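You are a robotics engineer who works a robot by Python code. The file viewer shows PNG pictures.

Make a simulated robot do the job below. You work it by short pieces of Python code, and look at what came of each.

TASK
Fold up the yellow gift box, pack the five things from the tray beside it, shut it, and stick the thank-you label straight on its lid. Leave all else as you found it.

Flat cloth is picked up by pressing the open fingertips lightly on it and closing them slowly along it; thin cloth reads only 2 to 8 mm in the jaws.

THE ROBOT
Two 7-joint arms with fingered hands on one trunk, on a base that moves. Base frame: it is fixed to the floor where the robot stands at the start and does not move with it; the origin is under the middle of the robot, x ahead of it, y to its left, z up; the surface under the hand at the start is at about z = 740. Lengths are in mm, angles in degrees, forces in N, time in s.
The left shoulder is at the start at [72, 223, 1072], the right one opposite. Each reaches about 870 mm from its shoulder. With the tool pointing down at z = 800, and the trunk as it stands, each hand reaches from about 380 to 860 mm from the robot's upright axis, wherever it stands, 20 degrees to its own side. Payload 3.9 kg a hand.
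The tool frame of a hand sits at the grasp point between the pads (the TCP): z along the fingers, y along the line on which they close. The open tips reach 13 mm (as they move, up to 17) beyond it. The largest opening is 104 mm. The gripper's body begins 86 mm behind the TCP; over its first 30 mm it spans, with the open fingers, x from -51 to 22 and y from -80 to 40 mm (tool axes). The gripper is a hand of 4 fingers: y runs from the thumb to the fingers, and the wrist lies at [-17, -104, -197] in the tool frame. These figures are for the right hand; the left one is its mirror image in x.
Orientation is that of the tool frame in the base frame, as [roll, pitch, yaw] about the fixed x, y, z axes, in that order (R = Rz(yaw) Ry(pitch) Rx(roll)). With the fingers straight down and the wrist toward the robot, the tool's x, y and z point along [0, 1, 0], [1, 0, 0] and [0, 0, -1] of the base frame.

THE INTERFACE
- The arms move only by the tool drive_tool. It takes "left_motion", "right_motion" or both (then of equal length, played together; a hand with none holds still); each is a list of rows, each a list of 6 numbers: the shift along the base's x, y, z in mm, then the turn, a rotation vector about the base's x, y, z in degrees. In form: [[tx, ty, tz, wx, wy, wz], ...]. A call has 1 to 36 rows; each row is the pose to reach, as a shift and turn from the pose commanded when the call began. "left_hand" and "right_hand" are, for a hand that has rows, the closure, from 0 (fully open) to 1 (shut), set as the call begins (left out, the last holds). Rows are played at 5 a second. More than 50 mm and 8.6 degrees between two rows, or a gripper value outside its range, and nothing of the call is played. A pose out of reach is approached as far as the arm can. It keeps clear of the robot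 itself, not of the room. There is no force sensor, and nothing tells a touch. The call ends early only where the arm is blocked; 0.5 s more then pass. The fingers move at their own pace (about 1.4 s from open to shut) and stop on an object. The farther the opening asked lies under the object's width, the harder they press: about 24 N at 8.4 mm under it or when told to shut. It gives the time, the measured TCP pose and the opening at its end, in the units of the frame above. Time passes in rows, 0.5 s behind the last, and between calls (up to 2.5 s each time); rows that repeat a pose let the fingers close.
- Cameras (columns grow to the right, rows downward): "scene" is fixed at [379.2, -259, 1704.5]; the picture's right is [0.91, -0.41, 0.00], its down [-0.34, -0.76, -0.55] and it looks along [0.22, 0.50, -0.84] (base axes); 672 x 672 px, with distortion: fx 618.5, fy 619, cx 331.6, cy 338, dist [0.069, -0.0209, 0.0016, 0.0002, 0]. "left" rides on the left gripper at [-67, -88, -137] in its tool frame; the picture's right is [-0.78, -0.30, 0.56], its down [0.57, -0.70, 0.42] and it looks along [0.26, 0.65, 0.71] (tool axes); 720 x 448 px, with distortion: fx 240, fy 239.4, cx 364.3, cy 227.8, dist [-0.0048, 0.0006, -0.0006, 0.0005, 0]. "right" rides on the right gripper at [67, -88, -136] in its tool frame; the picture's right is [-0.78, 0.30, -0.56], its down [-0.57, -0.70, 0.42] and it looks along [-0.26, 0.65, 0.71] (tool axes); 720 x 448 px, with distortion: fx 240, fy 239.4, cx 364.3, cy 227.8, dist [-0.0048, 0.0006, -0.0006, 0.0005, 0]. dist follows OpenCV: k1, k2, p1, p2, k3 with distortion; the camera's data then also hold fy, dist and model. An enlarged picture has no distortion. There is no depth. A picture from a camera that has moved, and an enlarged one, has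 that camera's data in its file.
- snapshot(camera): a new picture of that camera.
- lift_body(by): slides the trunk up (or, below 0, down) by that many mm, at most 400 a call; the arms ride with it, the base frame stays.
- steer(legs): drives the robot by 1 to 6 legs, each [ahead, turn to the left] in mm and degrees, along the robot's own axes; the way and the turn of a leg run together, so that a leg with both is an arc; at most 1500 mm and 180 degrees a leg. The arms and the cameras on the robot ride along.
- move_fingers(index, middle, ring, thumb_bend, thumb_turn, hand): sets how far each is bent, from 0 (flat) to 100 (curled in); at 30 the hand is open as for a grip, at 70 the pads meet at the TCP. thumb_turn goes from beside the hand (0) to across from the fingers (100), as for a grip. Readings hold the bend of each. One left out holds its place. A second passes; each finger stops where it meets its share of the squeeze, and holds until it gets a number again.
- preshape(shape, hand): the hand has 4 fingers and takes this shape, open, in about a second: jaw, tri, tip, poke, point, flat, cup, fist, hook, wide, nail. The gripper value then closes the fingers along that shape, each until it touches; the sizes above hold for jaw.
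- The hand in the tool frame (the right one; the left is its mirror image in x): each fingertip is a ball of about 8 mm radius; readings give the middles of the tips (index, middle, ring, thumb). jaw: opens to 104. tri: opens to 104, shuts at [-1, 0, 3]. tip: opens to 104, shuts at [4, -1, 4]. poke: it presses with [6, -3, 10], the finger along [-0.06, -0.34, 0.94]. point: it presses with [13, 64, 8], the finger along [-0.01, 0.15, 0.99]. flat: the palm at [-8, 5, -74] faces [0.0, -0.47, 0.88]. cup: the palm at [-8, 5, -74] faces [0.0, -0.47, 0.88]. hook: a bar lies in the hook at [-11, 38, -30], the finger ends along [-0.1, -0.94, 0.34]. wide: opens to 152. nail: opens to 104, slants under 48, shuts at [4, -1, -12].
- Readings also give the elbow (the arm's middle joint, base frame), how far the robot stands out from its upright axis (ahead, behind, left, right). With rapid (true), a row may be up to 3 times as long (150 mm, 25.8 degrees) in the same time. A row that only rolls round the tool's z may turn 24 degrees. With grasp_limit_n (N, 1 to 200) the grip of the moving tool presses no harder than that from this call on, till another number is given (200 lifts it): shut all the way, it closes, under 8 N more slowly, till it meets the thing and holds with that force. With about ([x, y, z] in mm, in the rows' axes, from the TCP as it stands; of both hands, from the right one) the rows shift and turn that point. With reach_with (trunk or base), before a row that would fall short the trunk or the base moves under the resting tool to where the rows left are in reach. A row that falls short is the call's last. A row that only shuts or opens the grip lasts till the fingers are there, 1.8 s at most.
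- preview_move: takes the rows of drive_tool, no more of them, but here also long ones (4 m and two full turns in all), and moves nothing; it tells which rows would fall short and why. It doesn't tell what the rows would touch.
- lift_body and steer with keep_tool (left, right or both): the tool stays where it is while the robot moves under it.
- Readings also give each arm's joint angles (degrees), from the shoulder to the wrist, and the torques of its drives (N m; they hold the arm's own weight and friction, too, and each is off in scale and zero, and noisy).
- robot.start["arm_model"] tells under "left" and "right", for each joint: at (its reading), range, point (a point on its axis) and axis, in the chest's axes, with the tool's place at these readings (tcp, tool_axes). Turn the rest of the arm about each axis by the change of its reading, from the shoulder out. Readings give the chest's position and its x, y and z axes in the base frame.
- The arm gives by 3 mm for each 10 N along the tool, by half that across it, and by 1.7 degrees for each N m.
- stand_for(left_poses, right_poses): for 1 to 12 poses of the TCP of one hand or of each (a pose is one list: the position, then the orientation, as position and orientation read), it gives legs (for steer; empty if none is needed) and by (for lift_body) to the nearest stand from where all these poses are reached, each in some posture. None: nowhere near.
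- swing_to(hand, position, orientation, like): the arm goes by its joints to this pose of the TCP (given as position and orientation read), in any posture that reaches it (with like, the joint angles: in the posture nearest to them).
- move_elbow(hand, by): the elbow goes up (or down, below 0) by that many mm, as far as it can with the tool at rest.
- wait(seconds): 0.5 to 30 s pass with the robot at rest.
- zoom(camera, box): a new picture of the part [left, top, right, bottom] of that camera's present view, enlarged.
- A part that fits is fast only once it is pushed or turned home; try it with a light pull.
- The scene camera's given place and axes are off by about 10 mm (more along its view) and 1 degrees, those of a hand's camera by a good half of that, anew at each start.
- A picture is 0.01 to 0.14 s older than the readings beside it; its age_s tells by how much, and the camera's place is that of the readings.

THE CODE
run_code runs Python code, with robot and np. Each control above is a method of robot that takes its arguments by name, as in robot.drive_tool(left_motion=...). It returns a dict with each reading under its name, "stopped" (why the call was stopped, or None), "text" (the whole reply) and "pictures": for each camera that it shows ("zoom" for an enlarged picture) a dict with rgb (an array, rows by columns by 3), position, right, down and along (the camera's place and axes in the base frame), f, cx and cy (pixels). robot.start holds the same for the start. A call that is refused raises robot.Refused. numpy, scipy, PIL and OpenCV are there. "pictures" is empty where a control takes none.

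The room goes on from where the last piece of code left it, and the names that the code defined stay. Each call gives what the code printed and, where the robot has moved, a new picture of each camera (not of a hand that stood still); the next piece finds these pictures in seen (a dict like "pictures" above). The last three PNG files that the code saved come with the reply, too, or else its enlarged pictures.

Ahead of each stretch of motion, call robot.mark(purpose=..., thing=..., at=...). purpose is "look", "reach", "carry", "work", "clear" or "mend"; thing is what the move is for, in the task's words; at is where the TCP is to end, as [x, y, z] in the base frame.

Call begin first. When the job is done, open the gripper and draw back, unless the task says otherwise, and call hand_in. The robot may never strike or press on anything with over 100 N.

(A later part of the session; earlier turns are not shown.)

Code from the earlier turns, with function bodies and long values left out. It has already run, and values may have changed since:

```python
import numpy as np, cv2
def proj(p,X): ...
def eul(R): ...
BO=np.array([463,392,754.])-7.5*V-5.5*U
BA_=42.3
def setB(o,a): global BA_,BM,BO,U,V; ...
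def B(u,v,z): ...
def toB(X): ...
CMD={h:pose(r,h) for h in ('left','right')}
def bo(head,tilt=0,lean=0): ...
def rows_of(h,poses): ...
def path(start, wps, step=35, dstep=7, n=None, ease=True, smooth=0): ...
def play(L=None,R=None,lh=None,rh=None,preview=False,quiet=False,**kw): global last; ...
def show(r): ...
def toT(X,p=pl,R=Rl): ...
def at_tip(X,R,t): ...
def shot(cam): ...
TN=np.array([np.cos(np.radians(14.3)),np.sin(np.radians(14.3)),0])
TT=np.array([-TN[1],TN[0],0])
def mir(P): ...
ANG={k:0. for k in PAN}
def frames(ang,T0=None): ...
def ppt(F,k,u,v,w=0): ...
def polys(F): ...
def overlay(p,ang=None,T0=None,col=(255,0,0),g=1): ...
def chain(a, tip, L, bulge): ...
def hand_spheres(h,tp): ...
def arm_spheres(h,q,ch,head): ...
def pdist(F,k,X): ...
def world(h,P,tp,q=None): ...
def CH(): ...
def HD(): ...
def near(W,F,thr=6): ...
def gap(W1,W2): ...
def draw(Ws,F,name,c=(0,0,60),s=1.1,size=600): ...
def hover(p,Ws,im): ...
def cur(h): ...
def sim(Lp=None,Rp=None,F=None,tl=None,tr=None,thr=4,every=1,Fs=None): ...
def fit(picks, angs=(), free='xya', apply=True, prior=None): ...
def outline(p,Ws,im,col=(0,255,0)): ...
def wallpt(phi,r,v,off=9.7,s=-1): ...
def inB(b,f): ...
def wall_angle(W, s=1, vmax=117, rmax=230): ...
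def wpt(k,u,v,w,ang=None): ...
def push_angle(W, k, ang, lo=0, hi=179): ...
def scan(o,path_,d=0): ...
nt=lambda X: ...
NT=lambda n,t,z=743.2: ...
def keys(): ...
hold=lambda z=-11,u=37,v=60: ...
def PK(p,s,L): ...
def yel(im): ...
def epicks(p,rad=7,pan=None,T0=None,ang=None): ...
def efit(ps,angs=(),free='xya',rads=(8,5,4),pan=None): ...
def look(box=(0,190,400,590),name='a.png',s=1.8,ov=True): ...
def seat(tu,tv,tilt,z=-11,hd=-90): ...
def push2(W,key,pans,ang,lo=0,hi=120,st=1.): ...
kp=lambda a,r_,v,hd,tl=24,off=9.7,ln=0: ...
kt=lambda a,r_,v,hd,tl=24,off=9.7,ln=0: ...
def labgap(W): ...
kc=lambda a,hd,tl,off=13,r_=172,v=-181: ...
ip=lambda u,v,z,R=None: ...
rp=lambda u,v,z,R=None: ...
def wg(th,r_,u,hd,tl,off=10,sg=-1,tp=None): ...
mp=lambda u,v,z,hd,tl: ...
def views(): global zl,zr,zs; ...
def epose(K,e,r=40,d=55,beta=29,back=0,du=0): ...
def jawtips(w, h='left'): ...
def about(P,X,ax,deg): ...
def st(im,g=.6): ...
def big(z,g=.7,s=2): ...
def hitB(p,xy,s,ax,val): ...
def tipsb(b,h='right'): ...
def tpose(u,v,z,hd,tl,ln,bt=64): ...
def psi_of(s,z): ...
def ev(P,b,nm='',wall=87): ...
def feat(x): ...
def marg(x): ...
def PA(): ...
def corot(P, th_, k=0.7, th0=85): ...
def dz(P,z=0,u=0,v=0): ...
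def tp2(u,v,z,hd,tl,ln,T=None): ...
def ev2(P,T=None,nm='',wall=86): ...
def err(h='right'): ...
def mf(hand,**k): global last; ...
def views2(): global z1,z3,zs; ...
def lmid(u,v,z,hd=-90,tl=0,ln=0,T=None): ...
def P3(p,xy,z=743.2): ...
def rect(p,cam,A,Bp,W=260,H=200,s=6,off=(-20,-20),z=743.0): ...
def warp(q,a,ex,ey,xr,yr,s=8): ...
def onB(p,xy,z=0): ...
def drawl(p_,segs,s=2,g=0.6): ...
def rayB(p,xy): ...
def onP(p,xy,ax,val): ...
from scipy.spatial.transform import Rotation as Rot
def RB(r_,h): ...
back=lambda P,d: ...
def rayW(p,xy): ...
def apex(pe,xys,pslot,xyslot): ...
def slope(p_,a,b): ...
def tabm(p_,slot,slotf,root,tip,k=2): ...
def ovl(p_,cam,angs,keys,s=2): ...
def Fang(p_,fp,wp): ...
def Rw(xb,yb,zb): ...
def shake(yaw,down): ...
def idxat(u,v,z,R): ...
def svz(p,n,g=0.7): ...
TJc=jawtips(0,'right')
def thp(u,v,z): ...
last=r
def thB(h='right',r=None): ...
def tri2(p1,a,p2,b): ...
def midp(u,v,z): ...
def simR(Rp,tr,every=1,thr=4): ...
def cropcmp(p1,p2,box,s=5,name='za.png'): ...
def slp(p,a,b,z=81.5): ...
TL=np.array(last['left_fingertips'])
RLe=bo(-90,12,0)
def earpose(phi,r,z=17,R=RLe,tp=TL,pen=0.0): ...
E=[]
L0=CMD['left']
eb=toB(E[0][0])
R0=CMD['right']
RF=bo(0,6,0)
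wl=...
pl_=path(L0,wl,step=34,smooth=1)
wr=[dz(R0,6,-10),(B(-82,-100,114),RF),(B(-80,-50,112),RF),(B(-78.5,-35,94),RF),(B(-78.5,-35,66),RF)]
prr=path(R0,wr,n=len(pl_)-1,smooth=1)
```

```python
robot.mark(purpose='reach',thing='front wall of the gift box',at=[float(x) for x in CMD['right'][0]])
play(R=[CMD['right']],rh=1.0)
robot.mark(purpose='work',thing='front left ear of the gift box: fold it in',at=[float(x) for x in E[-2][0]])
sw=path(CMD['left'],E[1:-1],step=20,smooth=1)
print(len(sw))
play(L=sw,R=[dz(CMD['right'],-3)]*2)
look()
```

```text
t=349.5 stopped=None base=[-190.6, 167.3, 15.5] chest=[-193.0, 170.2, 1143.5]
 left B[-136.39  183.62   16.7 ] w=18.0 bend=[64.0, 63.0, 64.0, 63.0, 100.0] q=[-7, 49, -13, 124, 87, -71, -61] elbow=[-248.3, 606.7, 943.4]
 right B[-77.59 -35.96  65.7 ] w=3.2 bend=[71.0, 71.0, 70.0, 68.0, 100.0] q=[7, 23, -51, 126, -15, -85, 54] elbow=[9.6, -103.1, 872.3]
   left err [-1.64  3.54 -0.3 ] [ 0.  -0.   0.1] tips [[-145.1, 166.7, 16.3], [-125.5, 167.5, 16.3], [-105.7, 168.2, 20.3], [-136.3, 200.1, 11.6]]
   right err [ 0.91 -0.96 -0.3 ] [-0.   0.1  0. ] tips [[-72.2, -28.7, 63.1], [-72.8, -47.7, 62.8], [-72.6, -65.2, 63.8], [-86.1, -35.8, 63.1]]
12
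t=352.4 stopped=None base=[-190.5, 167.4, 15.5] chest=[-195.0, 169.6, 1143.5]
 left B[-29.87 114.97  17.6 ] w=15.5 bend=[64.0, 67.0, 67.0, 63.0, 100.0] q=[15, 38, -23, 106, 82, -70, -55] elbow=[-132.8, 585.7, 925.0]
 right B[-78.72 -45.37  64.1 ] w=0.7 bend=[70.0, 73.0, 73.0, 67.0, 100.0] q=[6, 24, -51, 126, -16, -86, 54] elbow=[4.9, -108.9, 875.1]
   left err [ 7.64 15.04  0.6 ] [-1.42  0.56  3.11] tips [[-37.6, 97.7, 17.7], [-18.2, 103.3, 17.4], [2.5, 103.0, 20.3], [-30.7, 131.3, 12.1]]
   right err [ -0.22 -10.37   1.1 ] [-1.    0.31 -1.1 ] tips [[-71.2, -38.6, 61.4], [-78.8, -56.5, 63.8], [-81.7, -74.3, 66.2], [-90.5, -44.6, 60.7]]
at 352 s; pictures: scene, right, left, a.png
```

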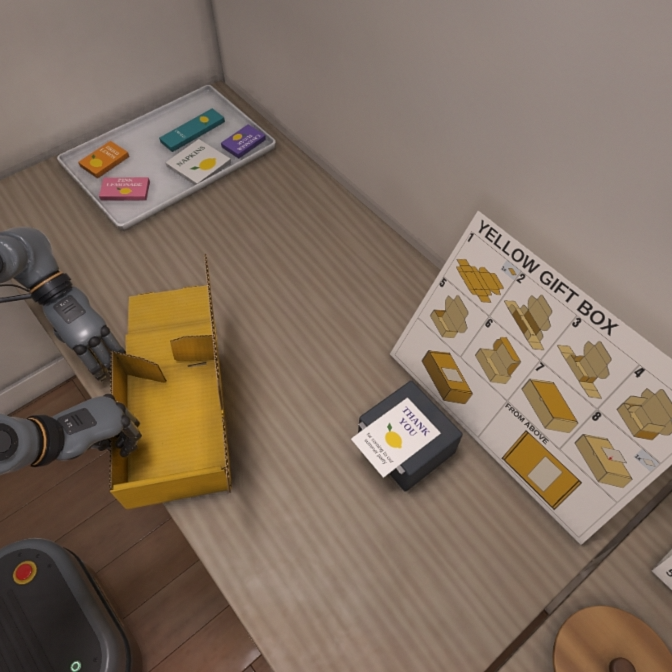

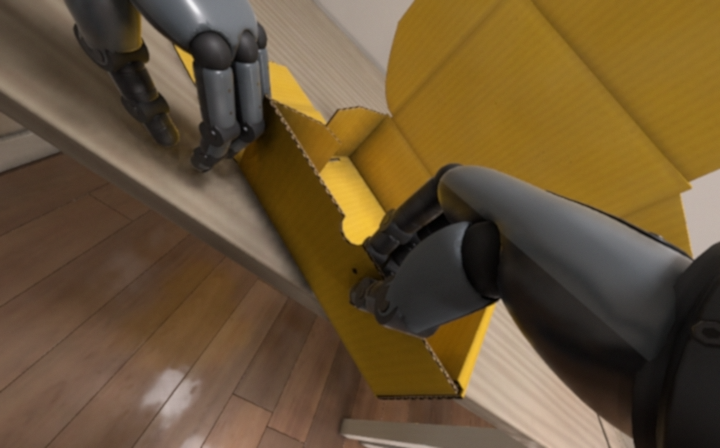

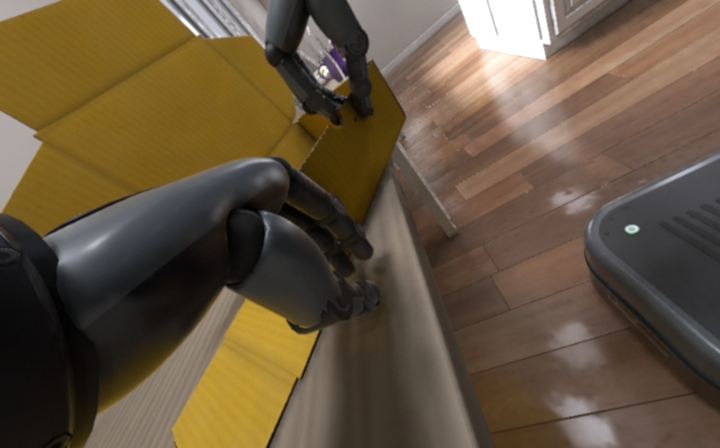

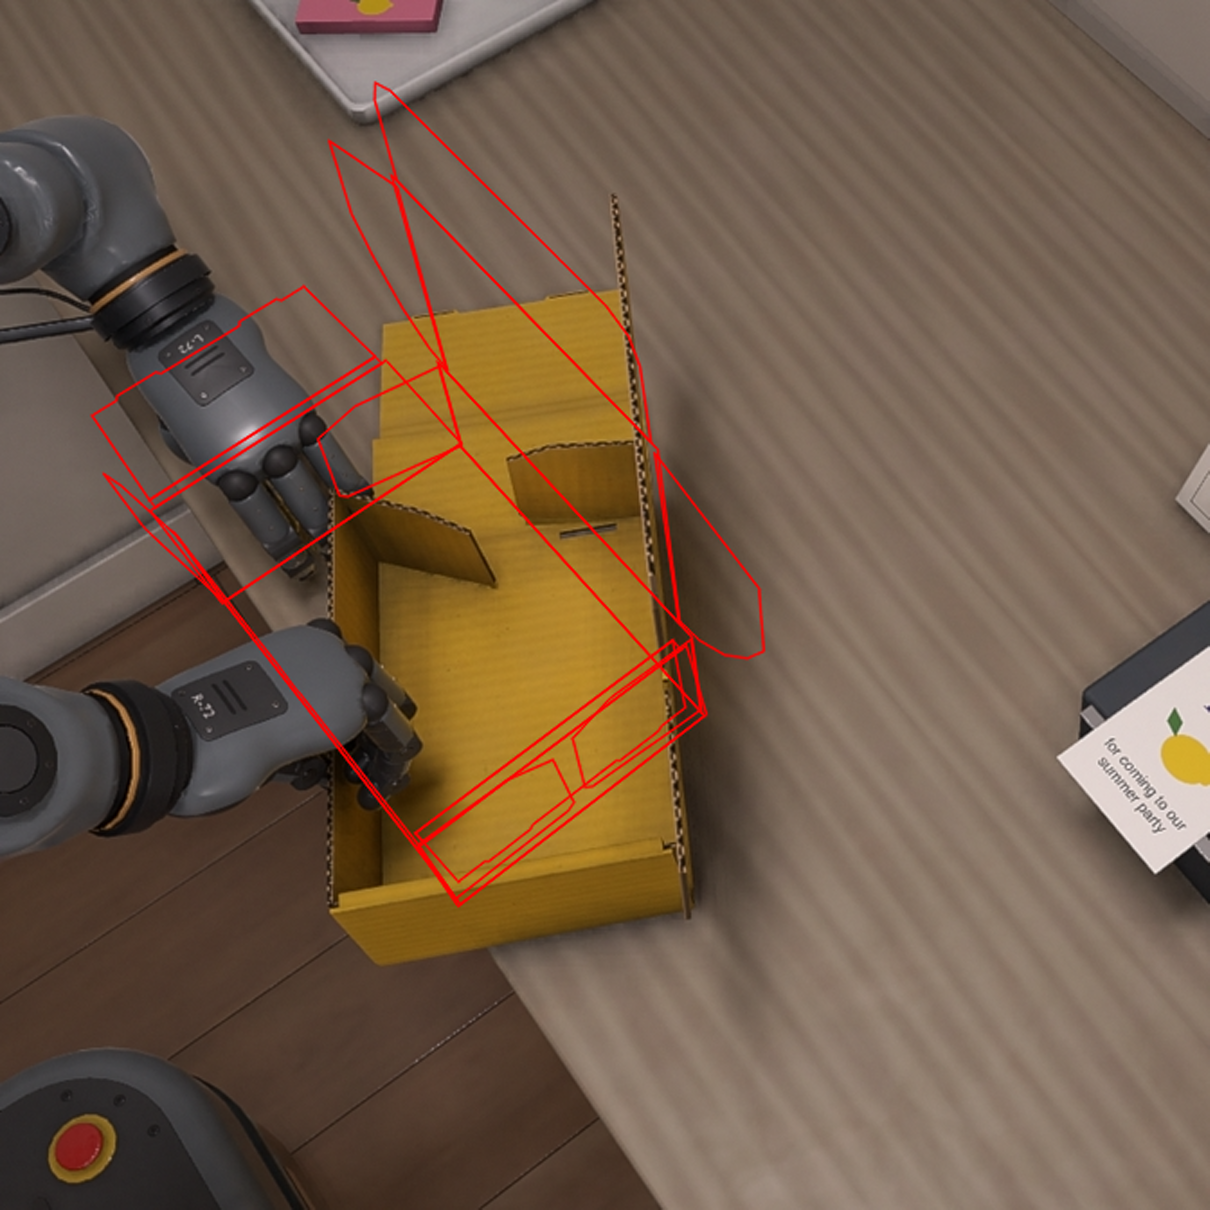

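```python
robot.mark(purpose='mend',thing='gift box turned in the pinch: ease the left hand off its corner',at=[float(x) for x in dz(CMD['left'],0,7,27)[0]])
play(L=path(CMD['left'],[dz(CMD['left'],0,7,27)],n=3))
look(ov=False)
```

```text
t=353.5 stopped=None base=[-190.6, 167.3, 15.5] chest=[-194.5, 169.1, 1143.4]
 left B[-29.36 131.93  17.1 ] w=20.0 bend=[64.0, 59.0, 60.0, 62.0, 100.0] q=[15, 40, -22, 105, 84, -72, -58] elbow=[-129.9, 594.2, 928.6]
 right B[-78.18 -37.14  63.6 ] w=0.8 bend=[69.0, 73.0, 73.0, 67.0, 100.0] q=[6, 24, -51, 125, -16, -85, 55] elbow=[9.4, -103.9, 872.0]
   left err [1.15 4.99 0.1 ] [-0.4  0.3  1. ] tips [[-37.8, 114.9, 16.9], [-18.2, 110.9, 16.5], [1.4, 112.9, 20.8], [-29.6, 148.4, 11.8]]
   right err [ 0.32 -2.14  0.6 ] [-0.3  0.1 -0.8] tips [[-69.4, -30.7, 60.0], [-77.7, -48.2, 63.7], [-81.1, -66.1, 65.3], [-87.4, -36.2, 60.6]]
at 354 s; pictures: scene, right, left, a.png
```

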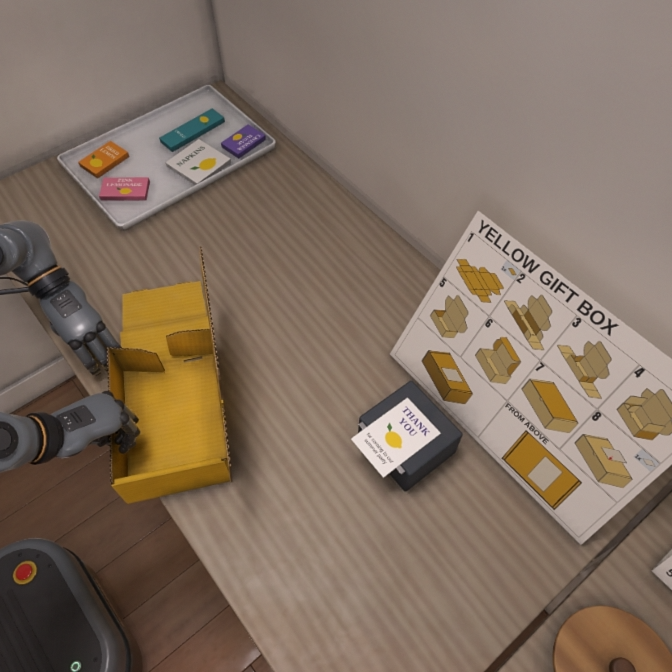

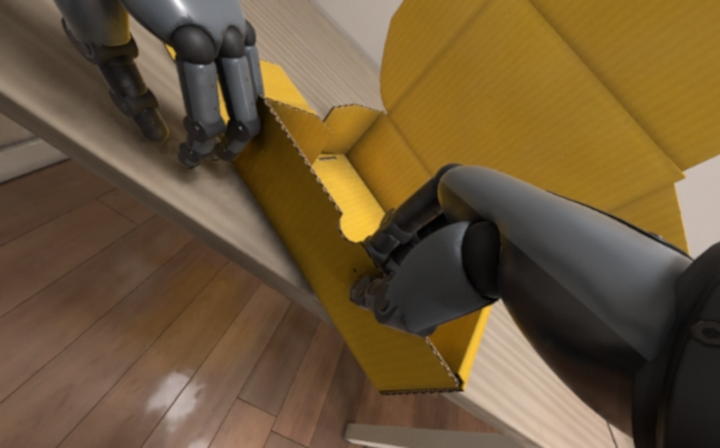

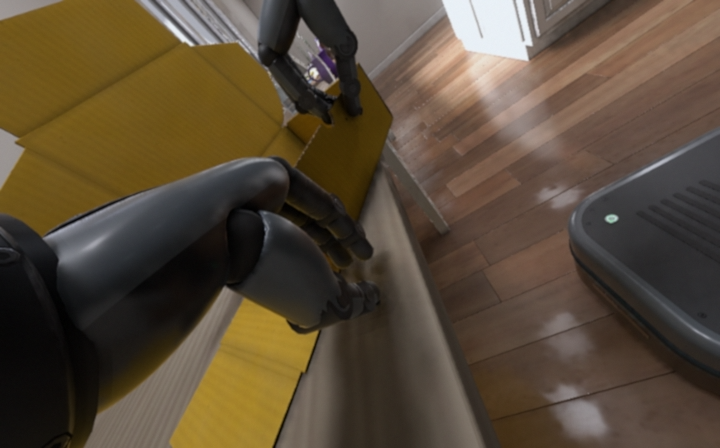

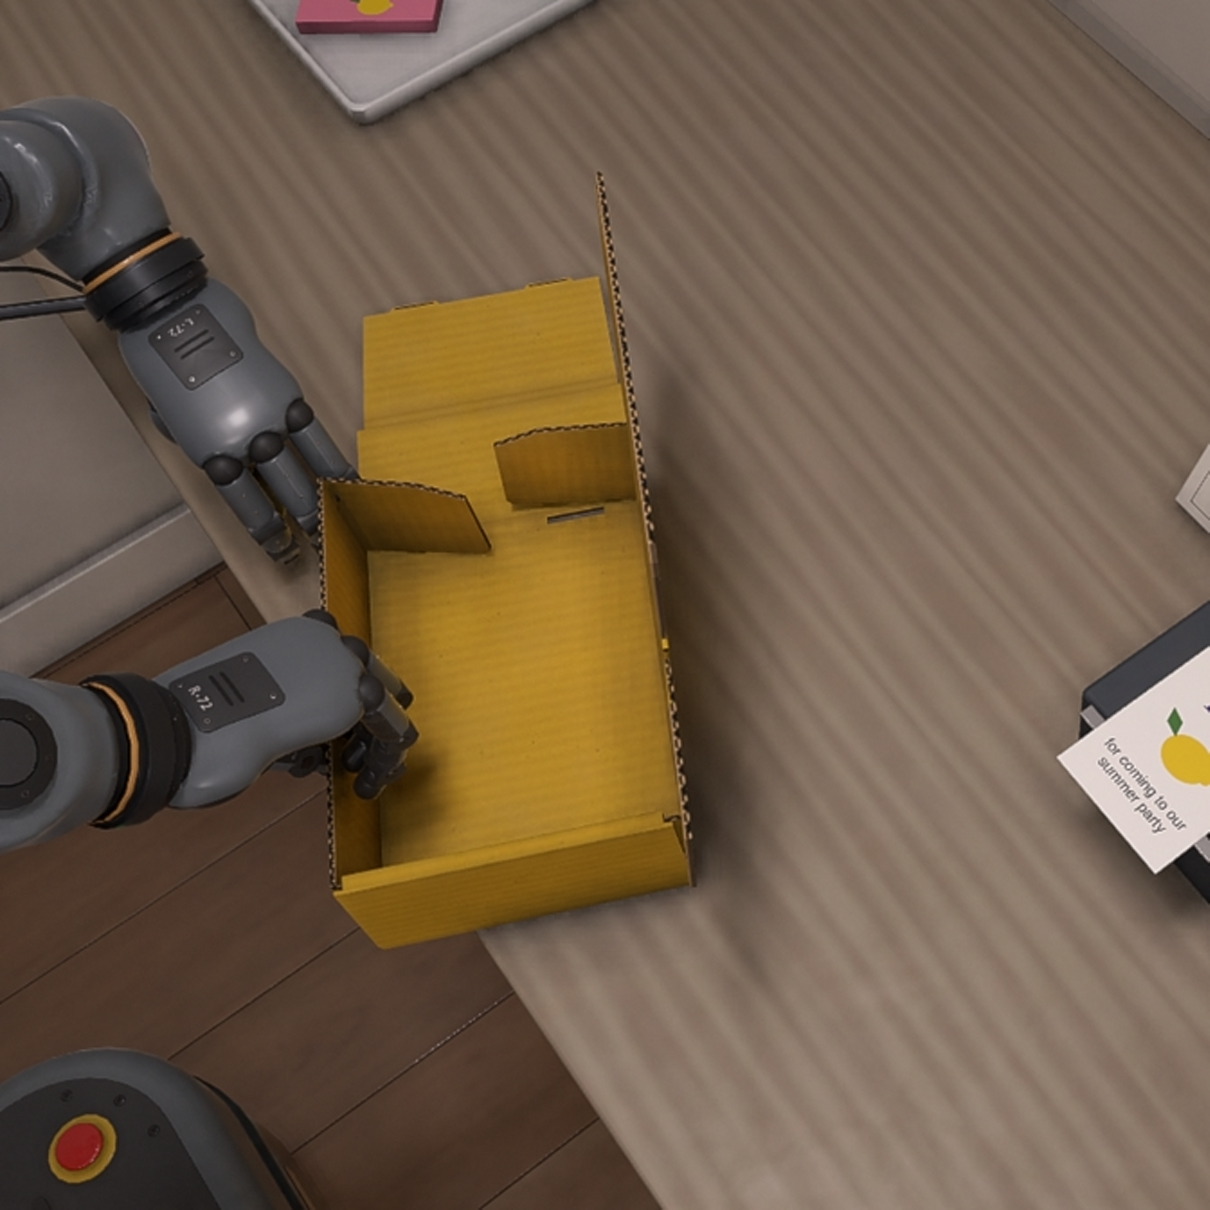

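```python
Xp=B(-79,-37,0); hd0=BA_-30
a=np.radians(hd0); uu=np.array([np.cos(a),np.sin(a),0]); vv=np.array([-np.sin(a),np.cos(a),0])
setB(Xp+79*uu+37*vv,hd0); ANG.update(eLF=100,F=89)
ps=shot('scene'); pr=shot('right'); pl=shot('left')
efit([ps],angs=('eLF',),free='xya',rads=(14,8,5))
efit([ps,pr,pl],angs=('K','F','eLB','eLF'),free='xya')
look()
print(thB('left'),thB('right'),toB(CMD['left'][0]))
```

```text
n,t [393.4 170.9] head -26.3 zrp [0. 0. 0.] {'eLF': 100.1} med res 0.88 {'base': 30, 'F': 16, 'K': 21, 'lid': 26, 'tuck': 15, 'eLF': 2, 'eRF': 10, 'eLB': 5, 'eRB': 10, 'dL': 7, 'dR': 17, 'sL': 7, 'iL': 21, 'sR': 20, 'iR': 9}
n,t [395.3 171.2] head -26.2 zrp [0. 0. 0.] {'K': 85.8, 'F': 89.1, 'eLB': 83.4, 'eLF': 101.9} med res 1.26 {'base': 61, 'F': 61, 'K': 21, 'lid': 28, 'tuck': 23, 'eLF': 4, 'eRF': 24, 'eLB': 11, 'eRB': 14, 'dL': 17, 'dR': 35, 'sL': 13, 'iL': 36, 'sR': 38, 'iR': 9, 'pL': 1, 'pR': 10}
[[-120.83  117.9    16.86]
 [-101.83  124.09   16.49]
 [ -85.81  135.55   20.82]
 [-130.26  151.03   11.84]] [[-76.26 -24.28  60.04]
 [-74.84 -43.68  63.72]
 [-68.89 -60.83  65.31]
 [-89.19 -38.02  60.63]] [-120.46  131.93   17.  ]
at 354 s; pictures: a.png
```

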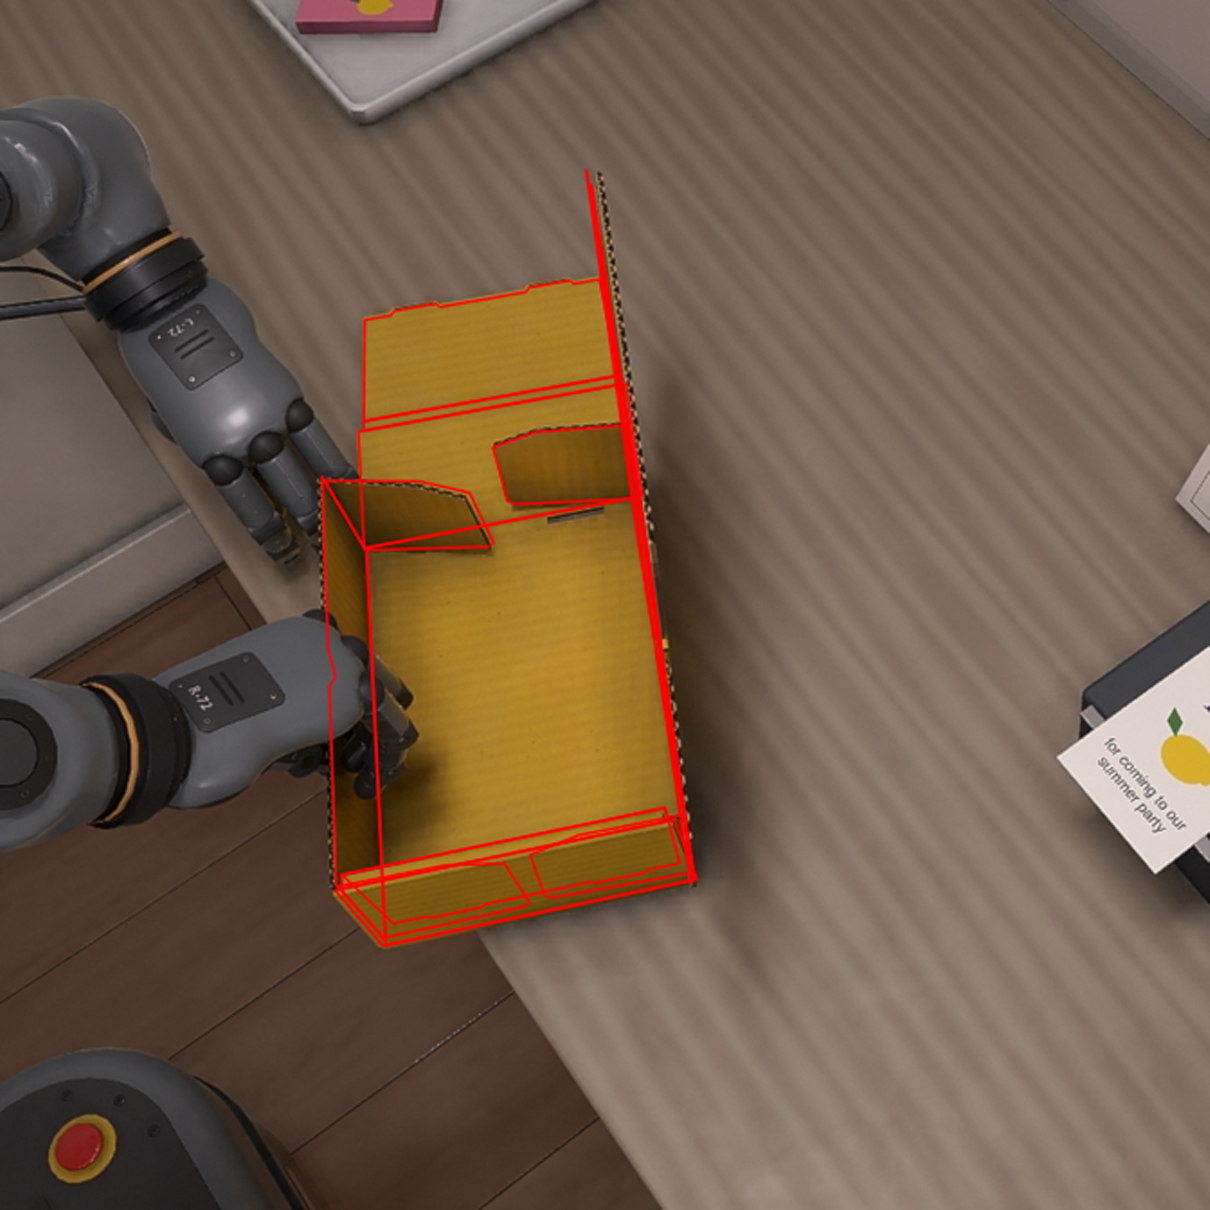

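```python
TLo=jawtips(96,'left'); print(TLo)
def earpose2(phi,hd,r,z=24,tl=6,tp=TLo,pen=0):
    # r: radius of the index tip along the ear
    R=bo(hd,tl,0); a=np.radians(phi); d=np.array([np.sin(a),np.cos(a)])
    o=(BM.T@R@tp[0])[:2]
    return earpose(phi,r-o@d,z=z,R=R,tp=tp,pen=pen)
for phi,hd,r in [(45,-30,45),(60,-20,50),(80,-12,52),(100,-8,54),(125,-5,56)]:
    P,n,al,h=earpose2(phi,hd,r); print(phi,np.round(toB(P[0])),n,round(al),round(h),np.round(toB(P[0]+P[1]@TLo[0])),np.round(toB(P[0]+P[1]@TLo[3])))
L0=CMD['left']; R0=CMD['right']
yv=L0[1][:,1]
La=[(L0[0]-yv*14+BM[:,1]*6,L0[1]),(L0[0]-yv*32+BM[:,1]*16+np.array([0,0,7]),L0[1])]
E45=earpose2(42,-30,45,z=28)[0]
print([np.round(toB(p[0])) for p in La])
RB_=bo(30,6,0)
print(np.degrees(Rot.from_matrix(RB_@R0[1].T).magnitude()))
Rpress=(B(5,-35,11.5),RB_)
wr=[dz(R0,3),dz(R0,40),(B(-25,-35,100),RB_),(B(5,-35,70),RB_),Rpress]
prr=path(R0,wr,step=28,smooth=1)
pl2=path(La[-1],[(B(-128,188,28),bo(-45,9)),E45],n=8)
print(len(prr))
sim(pl2,prr,tl=TLo,tr=jawtips(30,'right'))
```

```text
[[-11.62  55.08   4.36]
 [ 11.    56.     5.28]
 [ 34.62  56.     1.28]
 [ -0.   -56.08   2.43]]
45 [-95. 193.  24.] idxT 45 25 [-53. 155.  25.] [-143.  220.   16.]
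60 [-88. 179.  24.] idxT 50 25 [-40. 150.  25.] [-140.  198.   16.]
80 [-81. 157.  24.] idxT 52 25 [-29. 135.  25.] [-135.  169.   16.]
100 [-77. 138.  24.] idxP 31 77 [-24. 119.  25.] [-132.  146.   16.]
125 [-74. 119.  24.] idxP 37 77 [-20. 103.  25.] [-130.  124.   16.]
[array([-127.,  150.,   14.]), array([-136.,  175.,   17.])]
0.3499218252059665
9
0 gap (136.3, 'midM', 'idxT')  L {'table/thT': -0.8} R {}
1 gap (145.0, 'midM', 'idxT')  L {'table/thT': 2.5} R {}
2 gap (156.5, 'midM', 'idxT')  L {} R {'F/thT': 2.4}
3 gap (168.4, 'midM', 'idxT')  L {} R {}
4 gap (174.1, 'idxT', 'idxT')  L {} R {}
5 gap (174.6, 'idxT', 'idxT')  L {} R {}
6 gap (172.6, 'idxT', 'idxM')  L {} R {}
7 gap (170.7, 'idxT', 'idxM')  L {} R {}
8 gap (170.1, 'idxT', 'idxM')  L {} R {'base/idxT': -1.2, 'base/midT': -1.4, 'base/ringT': 2.5, 'base/thT': -4.9, 'table/idxT': 0.8, 'table/midT': 0.6, 'table/thT': -2.9}
q {'left': array([ 12.2 ,  39.56, -20.9 , 108.8 ,  61.35, -63.17, -27.76]), 'right': array([  9.39,  24.91, -42.96, 110.79,  -7.6 , -70.12,  50.75])}
at 354 s; pictures: none, as the robot has not moved
```

```python
La=[(B(-127,150,24),L0[1]),(B(-136,175,32),L0[1])]
E45=earpose2(40,-30,45,z=31)[0]
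robot.mark(purpose='mend',thing='gift box: anchor it by its base and take the last ear anew',at=[float(x) for x in E45[0]])
play(L=path(L0,La,n=3),lh=0.37,quiet=True)
pl2=path(La[-1],[(B(-128,188,31),bo(-45,9)),E45],n=8)
wr=[dz(R0,40),(B(-25,-35,102),RB_)]
pr1=[dz(R0,3),dz(R0,3)]+path(dz(R0,3),wr,n=5,smooth=1)
play(L=pl2[:7],R=pr1,rh=0.68,quiet=True)
pr2=path(pr1[-1],[(B(0,-35,75),RB_),(B(5,-35,40),RB_),(B(5,-35,14),RB_)],n=7,smooth=1)+[(B(5,-35,9),RB_),(B(5,-35,4.5),RB_)]
play(L=pl2[7:],R=pr2,rh=1.0)
look()
```

```text
t=359.0 stopped=None base=[-190.6, 167.3, 15.5] chest=[-195.0, 168.5, 1143.1]
 left B[-102.79  195.11   31.8 ] w=94.8 bend=[33.0, 33.0, 33.0, 33.0, 98.0] q=[12, 42, -21, 110, 62, -63, -27] elbow=[-149.8, 597.6, 930.6]
 right B[  2.83 -33.57  12.8 ] w=0.0 bend=[71.0, 71.0, 71.0, 72.0, 100.0] q=[10, 25, -43, 111, -8, -70, 51] elbow=[30.1, -106.0, 878.8]
   left err [-3.34 -0.21  0.8 ] [ 0.17 -0.1  -0.25] tips [[-61.2, 156.7, 32.1], [-49.7, 177.2, 33.9], [-37.3, 197.1, 37.7], [-151.2, 224.2, 23.6]]
   right err [-2.17  1.43  8.3 ] [ 0.41 -0.11  0.25] tips [[2.9, -25.4, 10.9], [12.1, -42.0, 9.5], [21.5, -57.4, 13.2], [1.3, -36.9, 11.5]]
at 359 s; pictures: scene, right, left, a.png
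```

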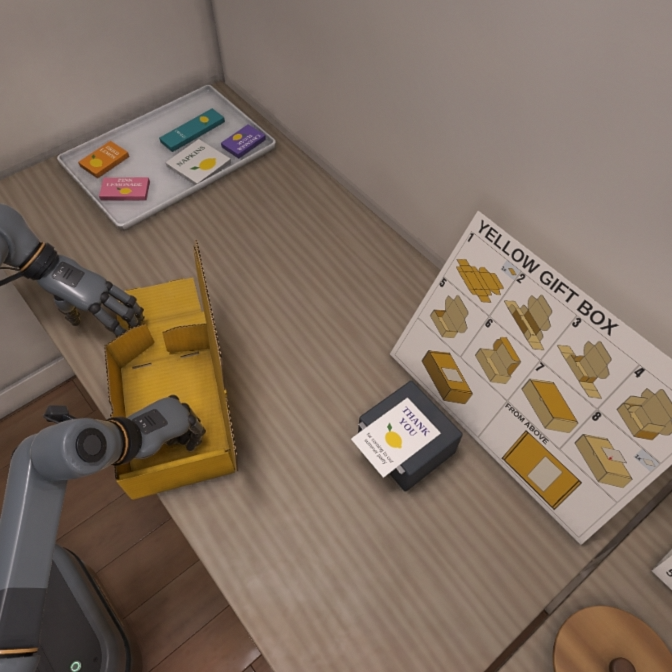

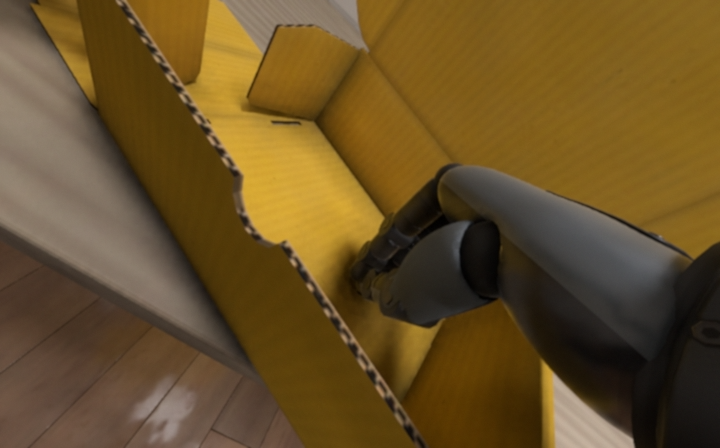

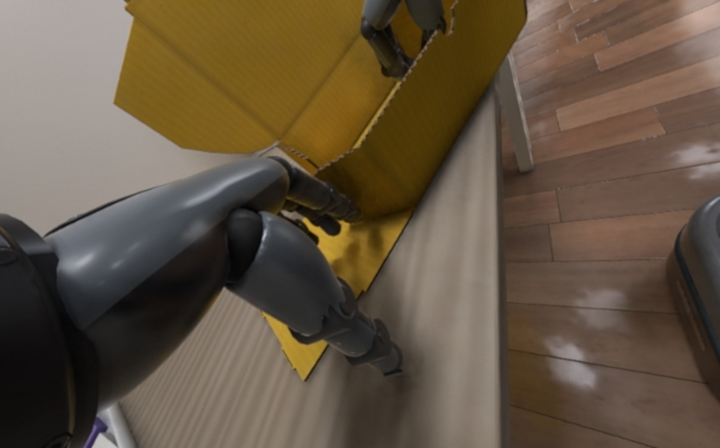

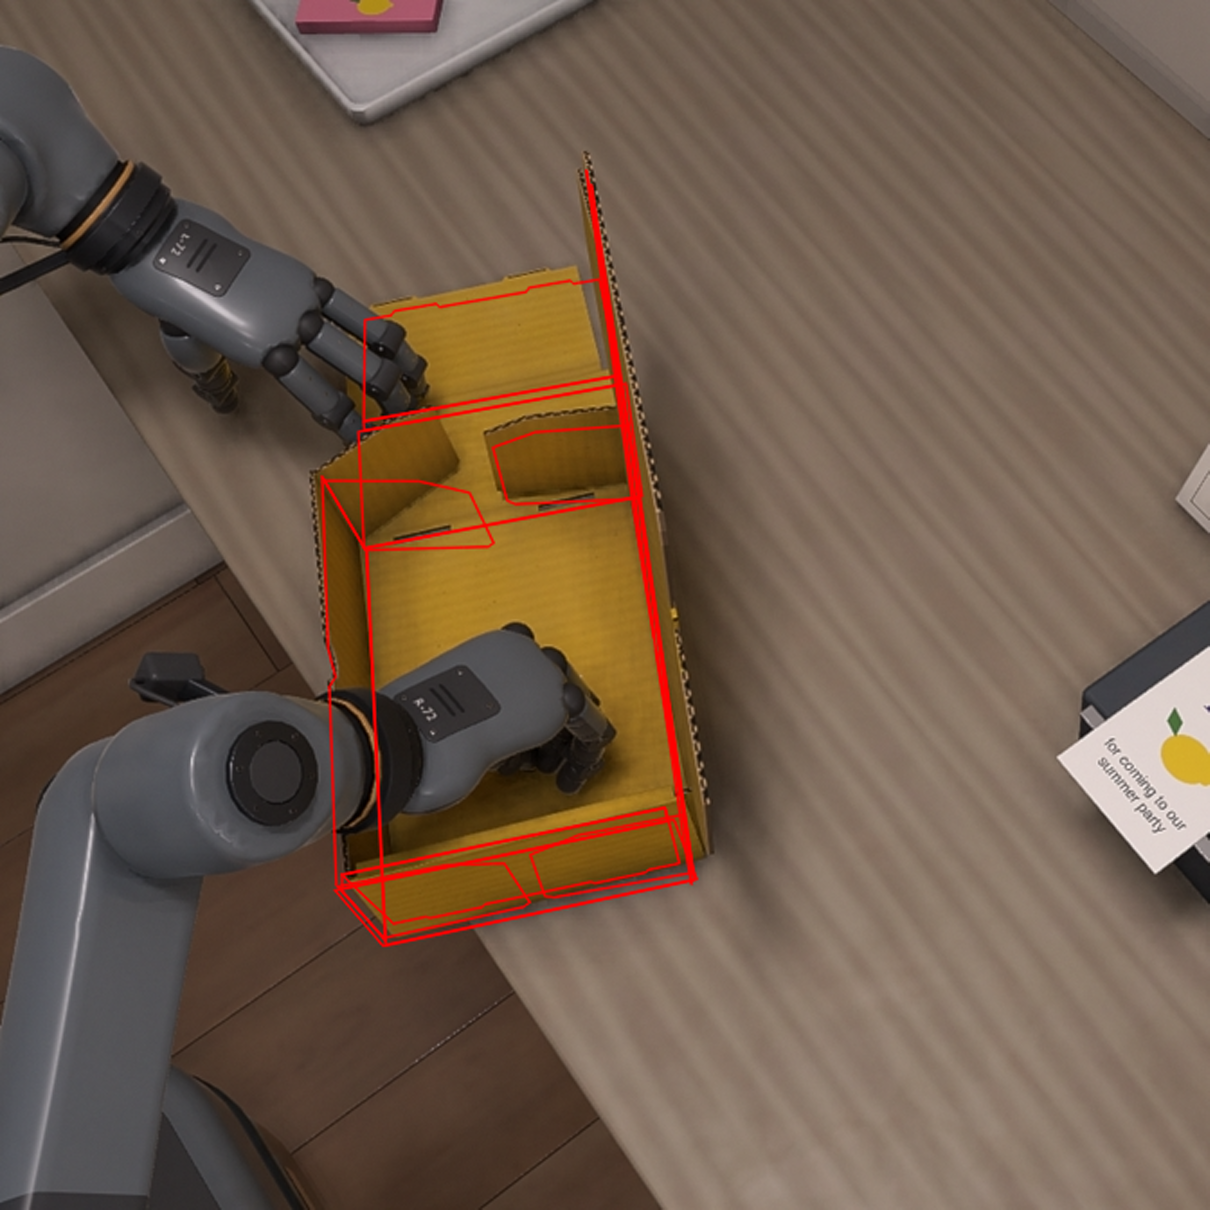

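```python
ANG.update(eLF=58)
setB(B(0,9,0),BA_+3.5)
ps=shot('scene'); pr=shot('right'); pl=shot('left')
efit([ps],angs=('eLF',),free='xya',rads=(10,6,4))
efit([ps,pr,pl],angs=('K','F','eLB','eLF'),free='xya')
look()
print(thB('left'),thB('right'),toB(CMD['left'][0]))
TLo=np.array(last['left_fingertips'])
Es=[earpose2(phi,hd,r,z=30,tp=TLo,tl=5)[0] for phi,hd,r in [(60,-20,50),(80,-12,53),(100,-6,56),(120,-2,57)]]
Epin=(B(-77,80,30),bo(0,5,0))
print([np.round(toB(p[0])) for p in Es])
sw=path(CMD['left'],Es+[(B(-79,100,30),bo(0,5,0))],step=18,smooth=1)
sim(sw,[CMD['right']]*len(sw),tl=TLo,tr=TJc)
sim([Epin],[CMD['right']],tl=jawtips(4,'left'),tr=TJc)
```

```text
n,t [403.3 174.5] head -25.3 zrp [0. 0. 0.] {'eLF': 55.4} med res 1.48 {'base': 27, 'F': 17, 'K': 21, 'lid': 21, 'tuck': 11, 'eLF': 3, 'eRF': 10, 'eLB': 5, 'eRB': 10, 'dL': 3, 'dR': 8, 'sL': 8, 'pL': 2, 'iL': 7, 'sR': 20, 'iR': 4}
n,t [402.7 177. ] head -24.3 zrp [0. 0. 0.] {'K': 85.8, 'F': 86.3, 'eLB': 79.6, 'eLF': 60.8} med res 1.81 {'base': 47, 'F': 39, 'K': 24, 'lid': 22, 'tuck': 10, 'eLF': 4, 'eRF': 12, 'eLB': 15, 'eRB': 18, 'dL': 21, 'dR': 8, 'sL': 19, 'pL': 4, 'iL': 21, 'sR': 32, 'iR': 7, 'pR': 1}
[[ -60.52  150.29   32.14]
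 [ -48.36  170.4    33.89]
 [ -35.33  189.83   37.66]
 [-148.3   220.58   23.56]] [[ -2.31 -33.83  10.88]
 [  6.41 -50.71   9.53]
 [ 15.24 -66.42  13.19]
 [ -4.23 -45.22  11.45]] [-97.51 190.08  31.  ]
[array([-88., 180.,  30.]), array([-80., 158.,  30.]), array([-75., 137.,  30.]), array([-74., 120.,  30.])]
0 gap (171.0, 'idxT', 'idxP')  L {} R {'base/idxT': -6.3, 'base/midT': -6.3, 'base/ringT': -2.4, 'base/thT': -7.2, 'table/idxT': -4.3, 'table/midT': -4.3, 'table/ringT': -0.4, 'table/thT': -5.2}
1 gap (167.1, 'idxT', 'idxP')  L {'eLF/idxT': 0.6} R {'base/idxT': -6.3, 'base/midT': -6.3, 'base/ringT': -2.4, 'base/thT': -7.2, 'table/idxT': -4.3, 'table/midT': -4.3, 'table/ringT': -0.4, 'table/thT': -5.2}
2 gap (147.8, 'cam', 'cam')  L {'eLF/idxP': 0.4, 'eLF/idxM': -5.9, 'eLF/idxT': -8.6, 'eLF/midM': 2.4, 'eLF/midT': 2.4} R {'base/idxT': -6.3, 'base/midT': -6.3, 'base/ringT': -2.4, 'base/thT': -7.2, 'table/idxT': -4.3, 'table/midT': -4.3, 'table/ringT': -0.4, 'table/thT': -5.2}
3 gap (118.7, 'cam', 'cam')  L {'eLF/idxP': -8.5, 'eLF/idxM': -6.2, 'eLF/idxT': -0.6, 'eLF/midP': -2.3, 'eLF/midM': -8.6, 'eLF/midT': -8.6} R {'base/idxT': -6.3, 'base/midT': -6.3, 'base/ringT': -2.4, 'base/thT': -7.2, 'table/idxT': -4.3, 'table/midT': -4.3, 'table/ringT': -0.4, 'table/thT': -5.2}
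4 gap (91.4, 'cam', 'cam')  L {'eLF/midP': 0.6, 'eLF/midM': -0.5, 'eLF/midT': -1.2, 'eLF/ringM': 2.0, 'eLF/ringT': 2.0} R {'base/idxT': -6.3, 'base/midT': -6.3, 'base/ringT': -2.4, 'base/thT': -7.2, 'table/idxT': -4.3, 'table/midT': -4.3, 'table/ringT': -0.4, 'table/thT': -5.2}
5 gap (67.0, 'cam', 'cam')  L {'eLF/ringP': -1.7, 'eLF/ringM': -9.8, 'eLF/ringT': -9.5} R {'base/idxT': -6.3, 'base/midT': -6.3, 'base/ringT': -2.4, 'base/thT': -7.2, 'table/idxT': -4.3, 'table/midT': -4.3, 'table/ringT': -0.4, 'table/thT': -5.2}
6 gap (53.3, 'cam', 'cam')  L {'eLF/ringP': -1.8, 'eLF/ringM': -2.3, 'eLF/ringT': 0.1} R {'base/idxT': -6.3, 'base/midT': -6.3, 'base/ringT': -2.4, 'base/thT': -7.2, 'table/idxT': -4.3, 'table/midT': -4.3, 'table/ringT': -0.4, 'table/thT': -5.2}
7 gap (47.5, 'cam', 'cam')  L {'eLF/ringP': 0.9, 'eLF/ringM': 1.8} R {'base/idxT': -6.3, 'base/midT': -6.3, 'base/ringT': -2.4, 'base/thT': -7.2, 'table/idxT': -4.3, 'table/midT': -4.3, 'table/ringT': -0.4, 'table/thT': -5.2}
q {'left': array([  5.72,  21.7 , -32.95, 116.1 ,  10.35, -67.  ,  17.15]), 'right': array([  9.41,  25.05, -43.43, 109.77,  -7.89, -69.1 ,  51.42])}
0 gap (32.3, 'cam', 'cam')  L {'F/thM': 3.7, 'F/thT': -2.9} R {'base/idxT': -6.3, 'base/midT': -6.3, 'base/ringT': -2.4, 'base/thT': -7.2, 'table/idxT': -4.3, 'table/midT': -4.3, 'table/ringT': -0.4, 'table/thT': -5.2}
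q {'left': array([  4.51,  16.73, -33.55, 115.65,   6.27, -68.47,  15.72]), 'right': array([  9.41,  25.05, -43.43, 109.77,  -7.89, -69.1 ,  51.42])}
at 359 s; pictures: a.png
```

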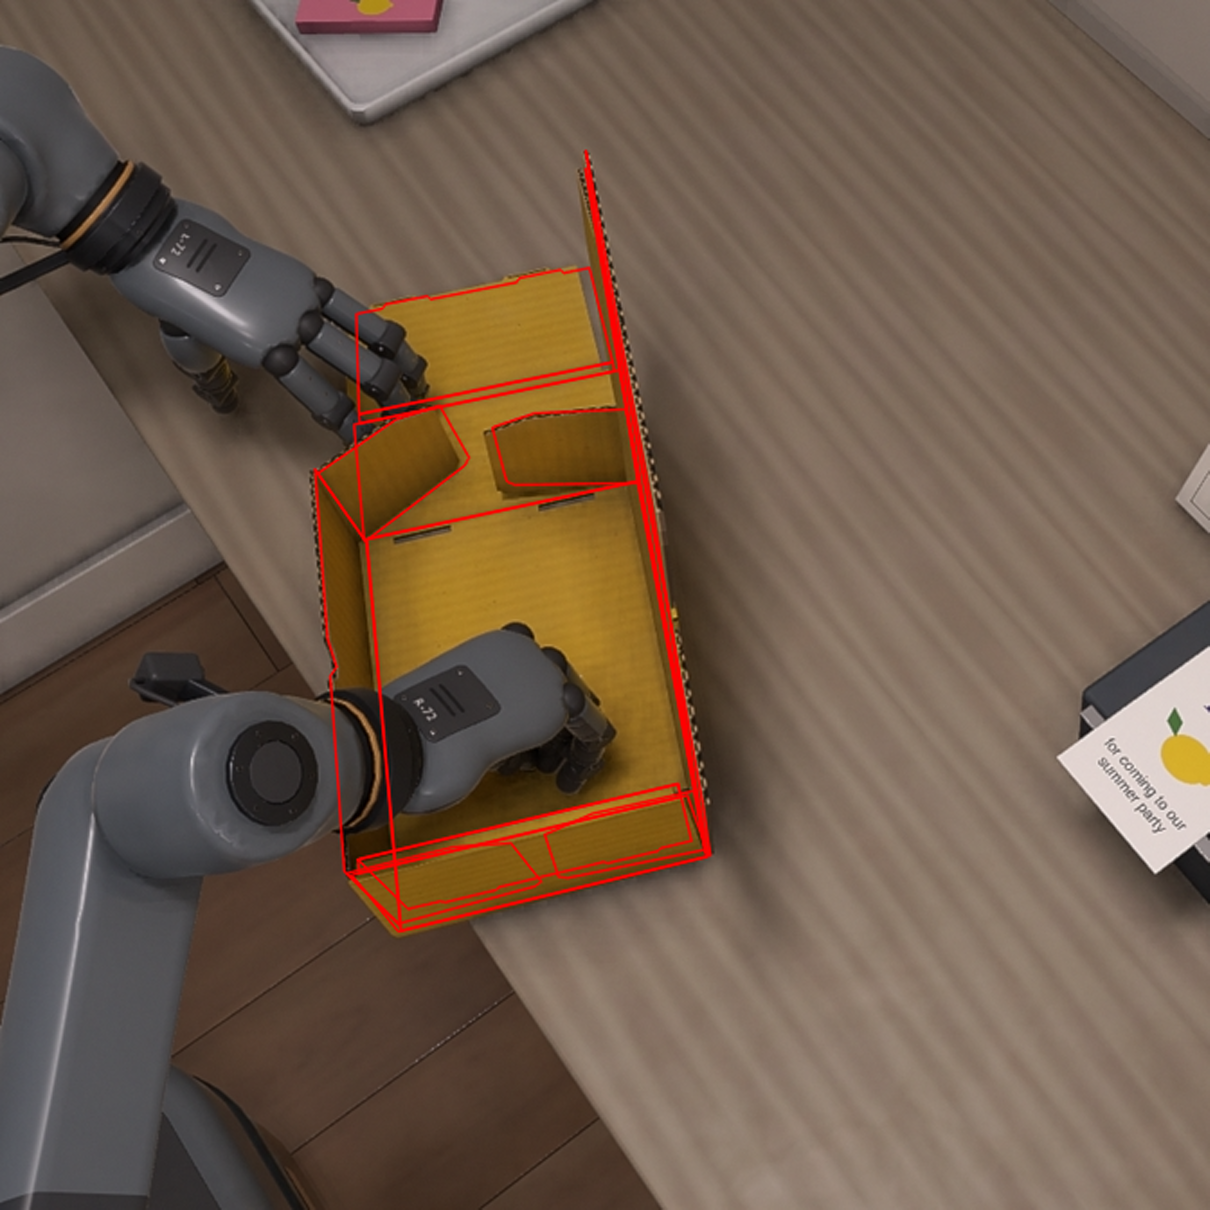

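```python
setB(B(-3,0,0),BA_+1.2); ANG.update(eLF=57,eLB=83,F=87)
efit([ps],angs=('eLF','F'),free='xya',rads=(5,4,3))
look()
Es=[earpose2(phi,hd,r,z=30,tp=TLo,tl=5)[0] for phi,hd,r in [(60,-20,50),(80,-12,53),(100,-6,56),(120,-2,57)]]
Epin=(B(-78,82,30),bo(0,5,0))
```

```text
n,t [403.7 174.9] head -25.3 zrp [0. 0. 0.] {'eLF': 60.0, 'F': 84.7} med res 1.22 {'base': 27, 'F': 16, 'K': 21, 'lid': 25, 'tuck': 15, 'eLF': 3, 'eRF': 9, 'eLB': 5, 'eRB': 10, 'dL': 5, 'dR': 7, 'sL': 7, 'pL': 1, 'iL': 7, 'sR': 20}
at 359 s; pictures: a.png
```

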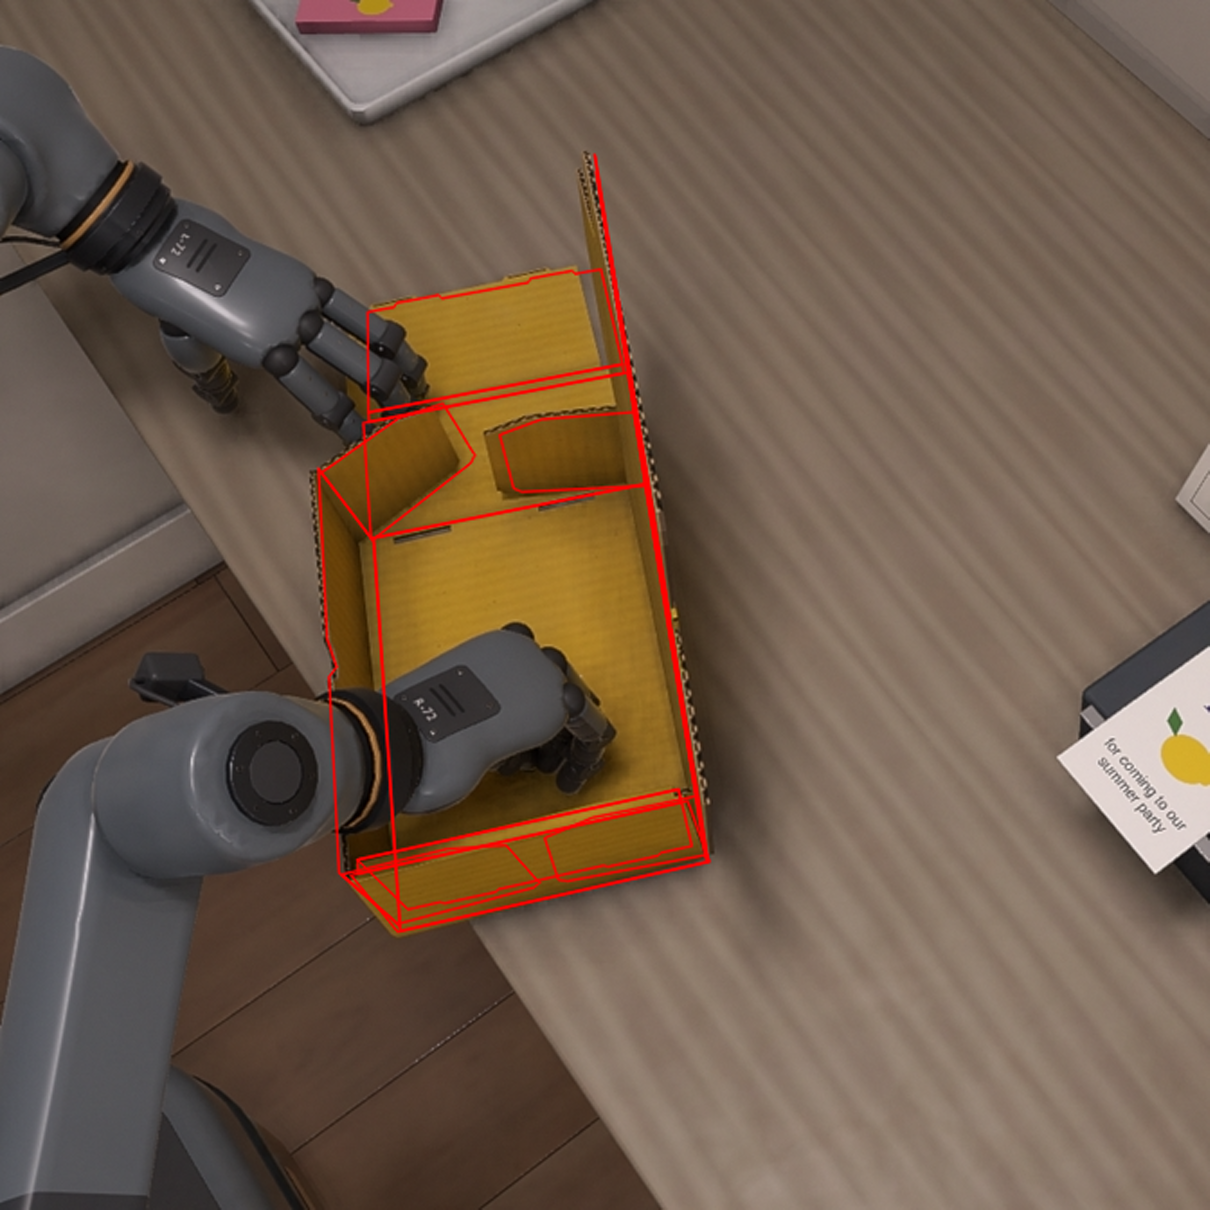

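```python
from scipy.optimize import least_squares
def pfit(picks,p=None,box=(0,190,400,590),S=1210/400):
    p=p or shot('scene')
    def f(x):
        a=np.radians(x[2]); M=np.array([[np.cos(a),-np.sin(a),0],[np.sin(a),np.cos(a),0],[0,0,1]])
        out=[]
        for X,(px,py) in picks:
            w=np.array([x[0],x[1],743.2])+M@np.array(X,float)
            q=np.ravel(proj(p,w))[:2]
            out+= [q[0]-(box[0]+(px+.5)/S-.5),q[1]-(box[1]+(py+.5)/S-.5)]
        return np.array(out)
    s=least_squares(f,[BO[0],BO[1],BA_])
    setB(np.array([s.x[0],s.x[1],743.2]),s.x[2])
    print('n,t',np.round([BO@TN,BO@TT],1),'head',round(BA_-14.3,2),'res',np.round(s.fun,1))
pfit([((73.2,287.5,0),(577,267)),((-78,117.7,0),(361,539)),((-80.4,-121,-1.5),(399,936)),((80.4,-121,-1.5),(714,853)),((-42,113.7,0),(422,535)),((42,113.7,0),(566,502))],ps)
ANG.update(F=89,K=85.5,eLF=57)
look()
```

```text
n,t [398.1 180.6] head -22.84 res [-0.3  0.  -0.3  1.7 -0.1 -0.  -1.2 -0.9  0.8 -0.   1.2 -0.4]
at 359 s; pictures: a.png
```

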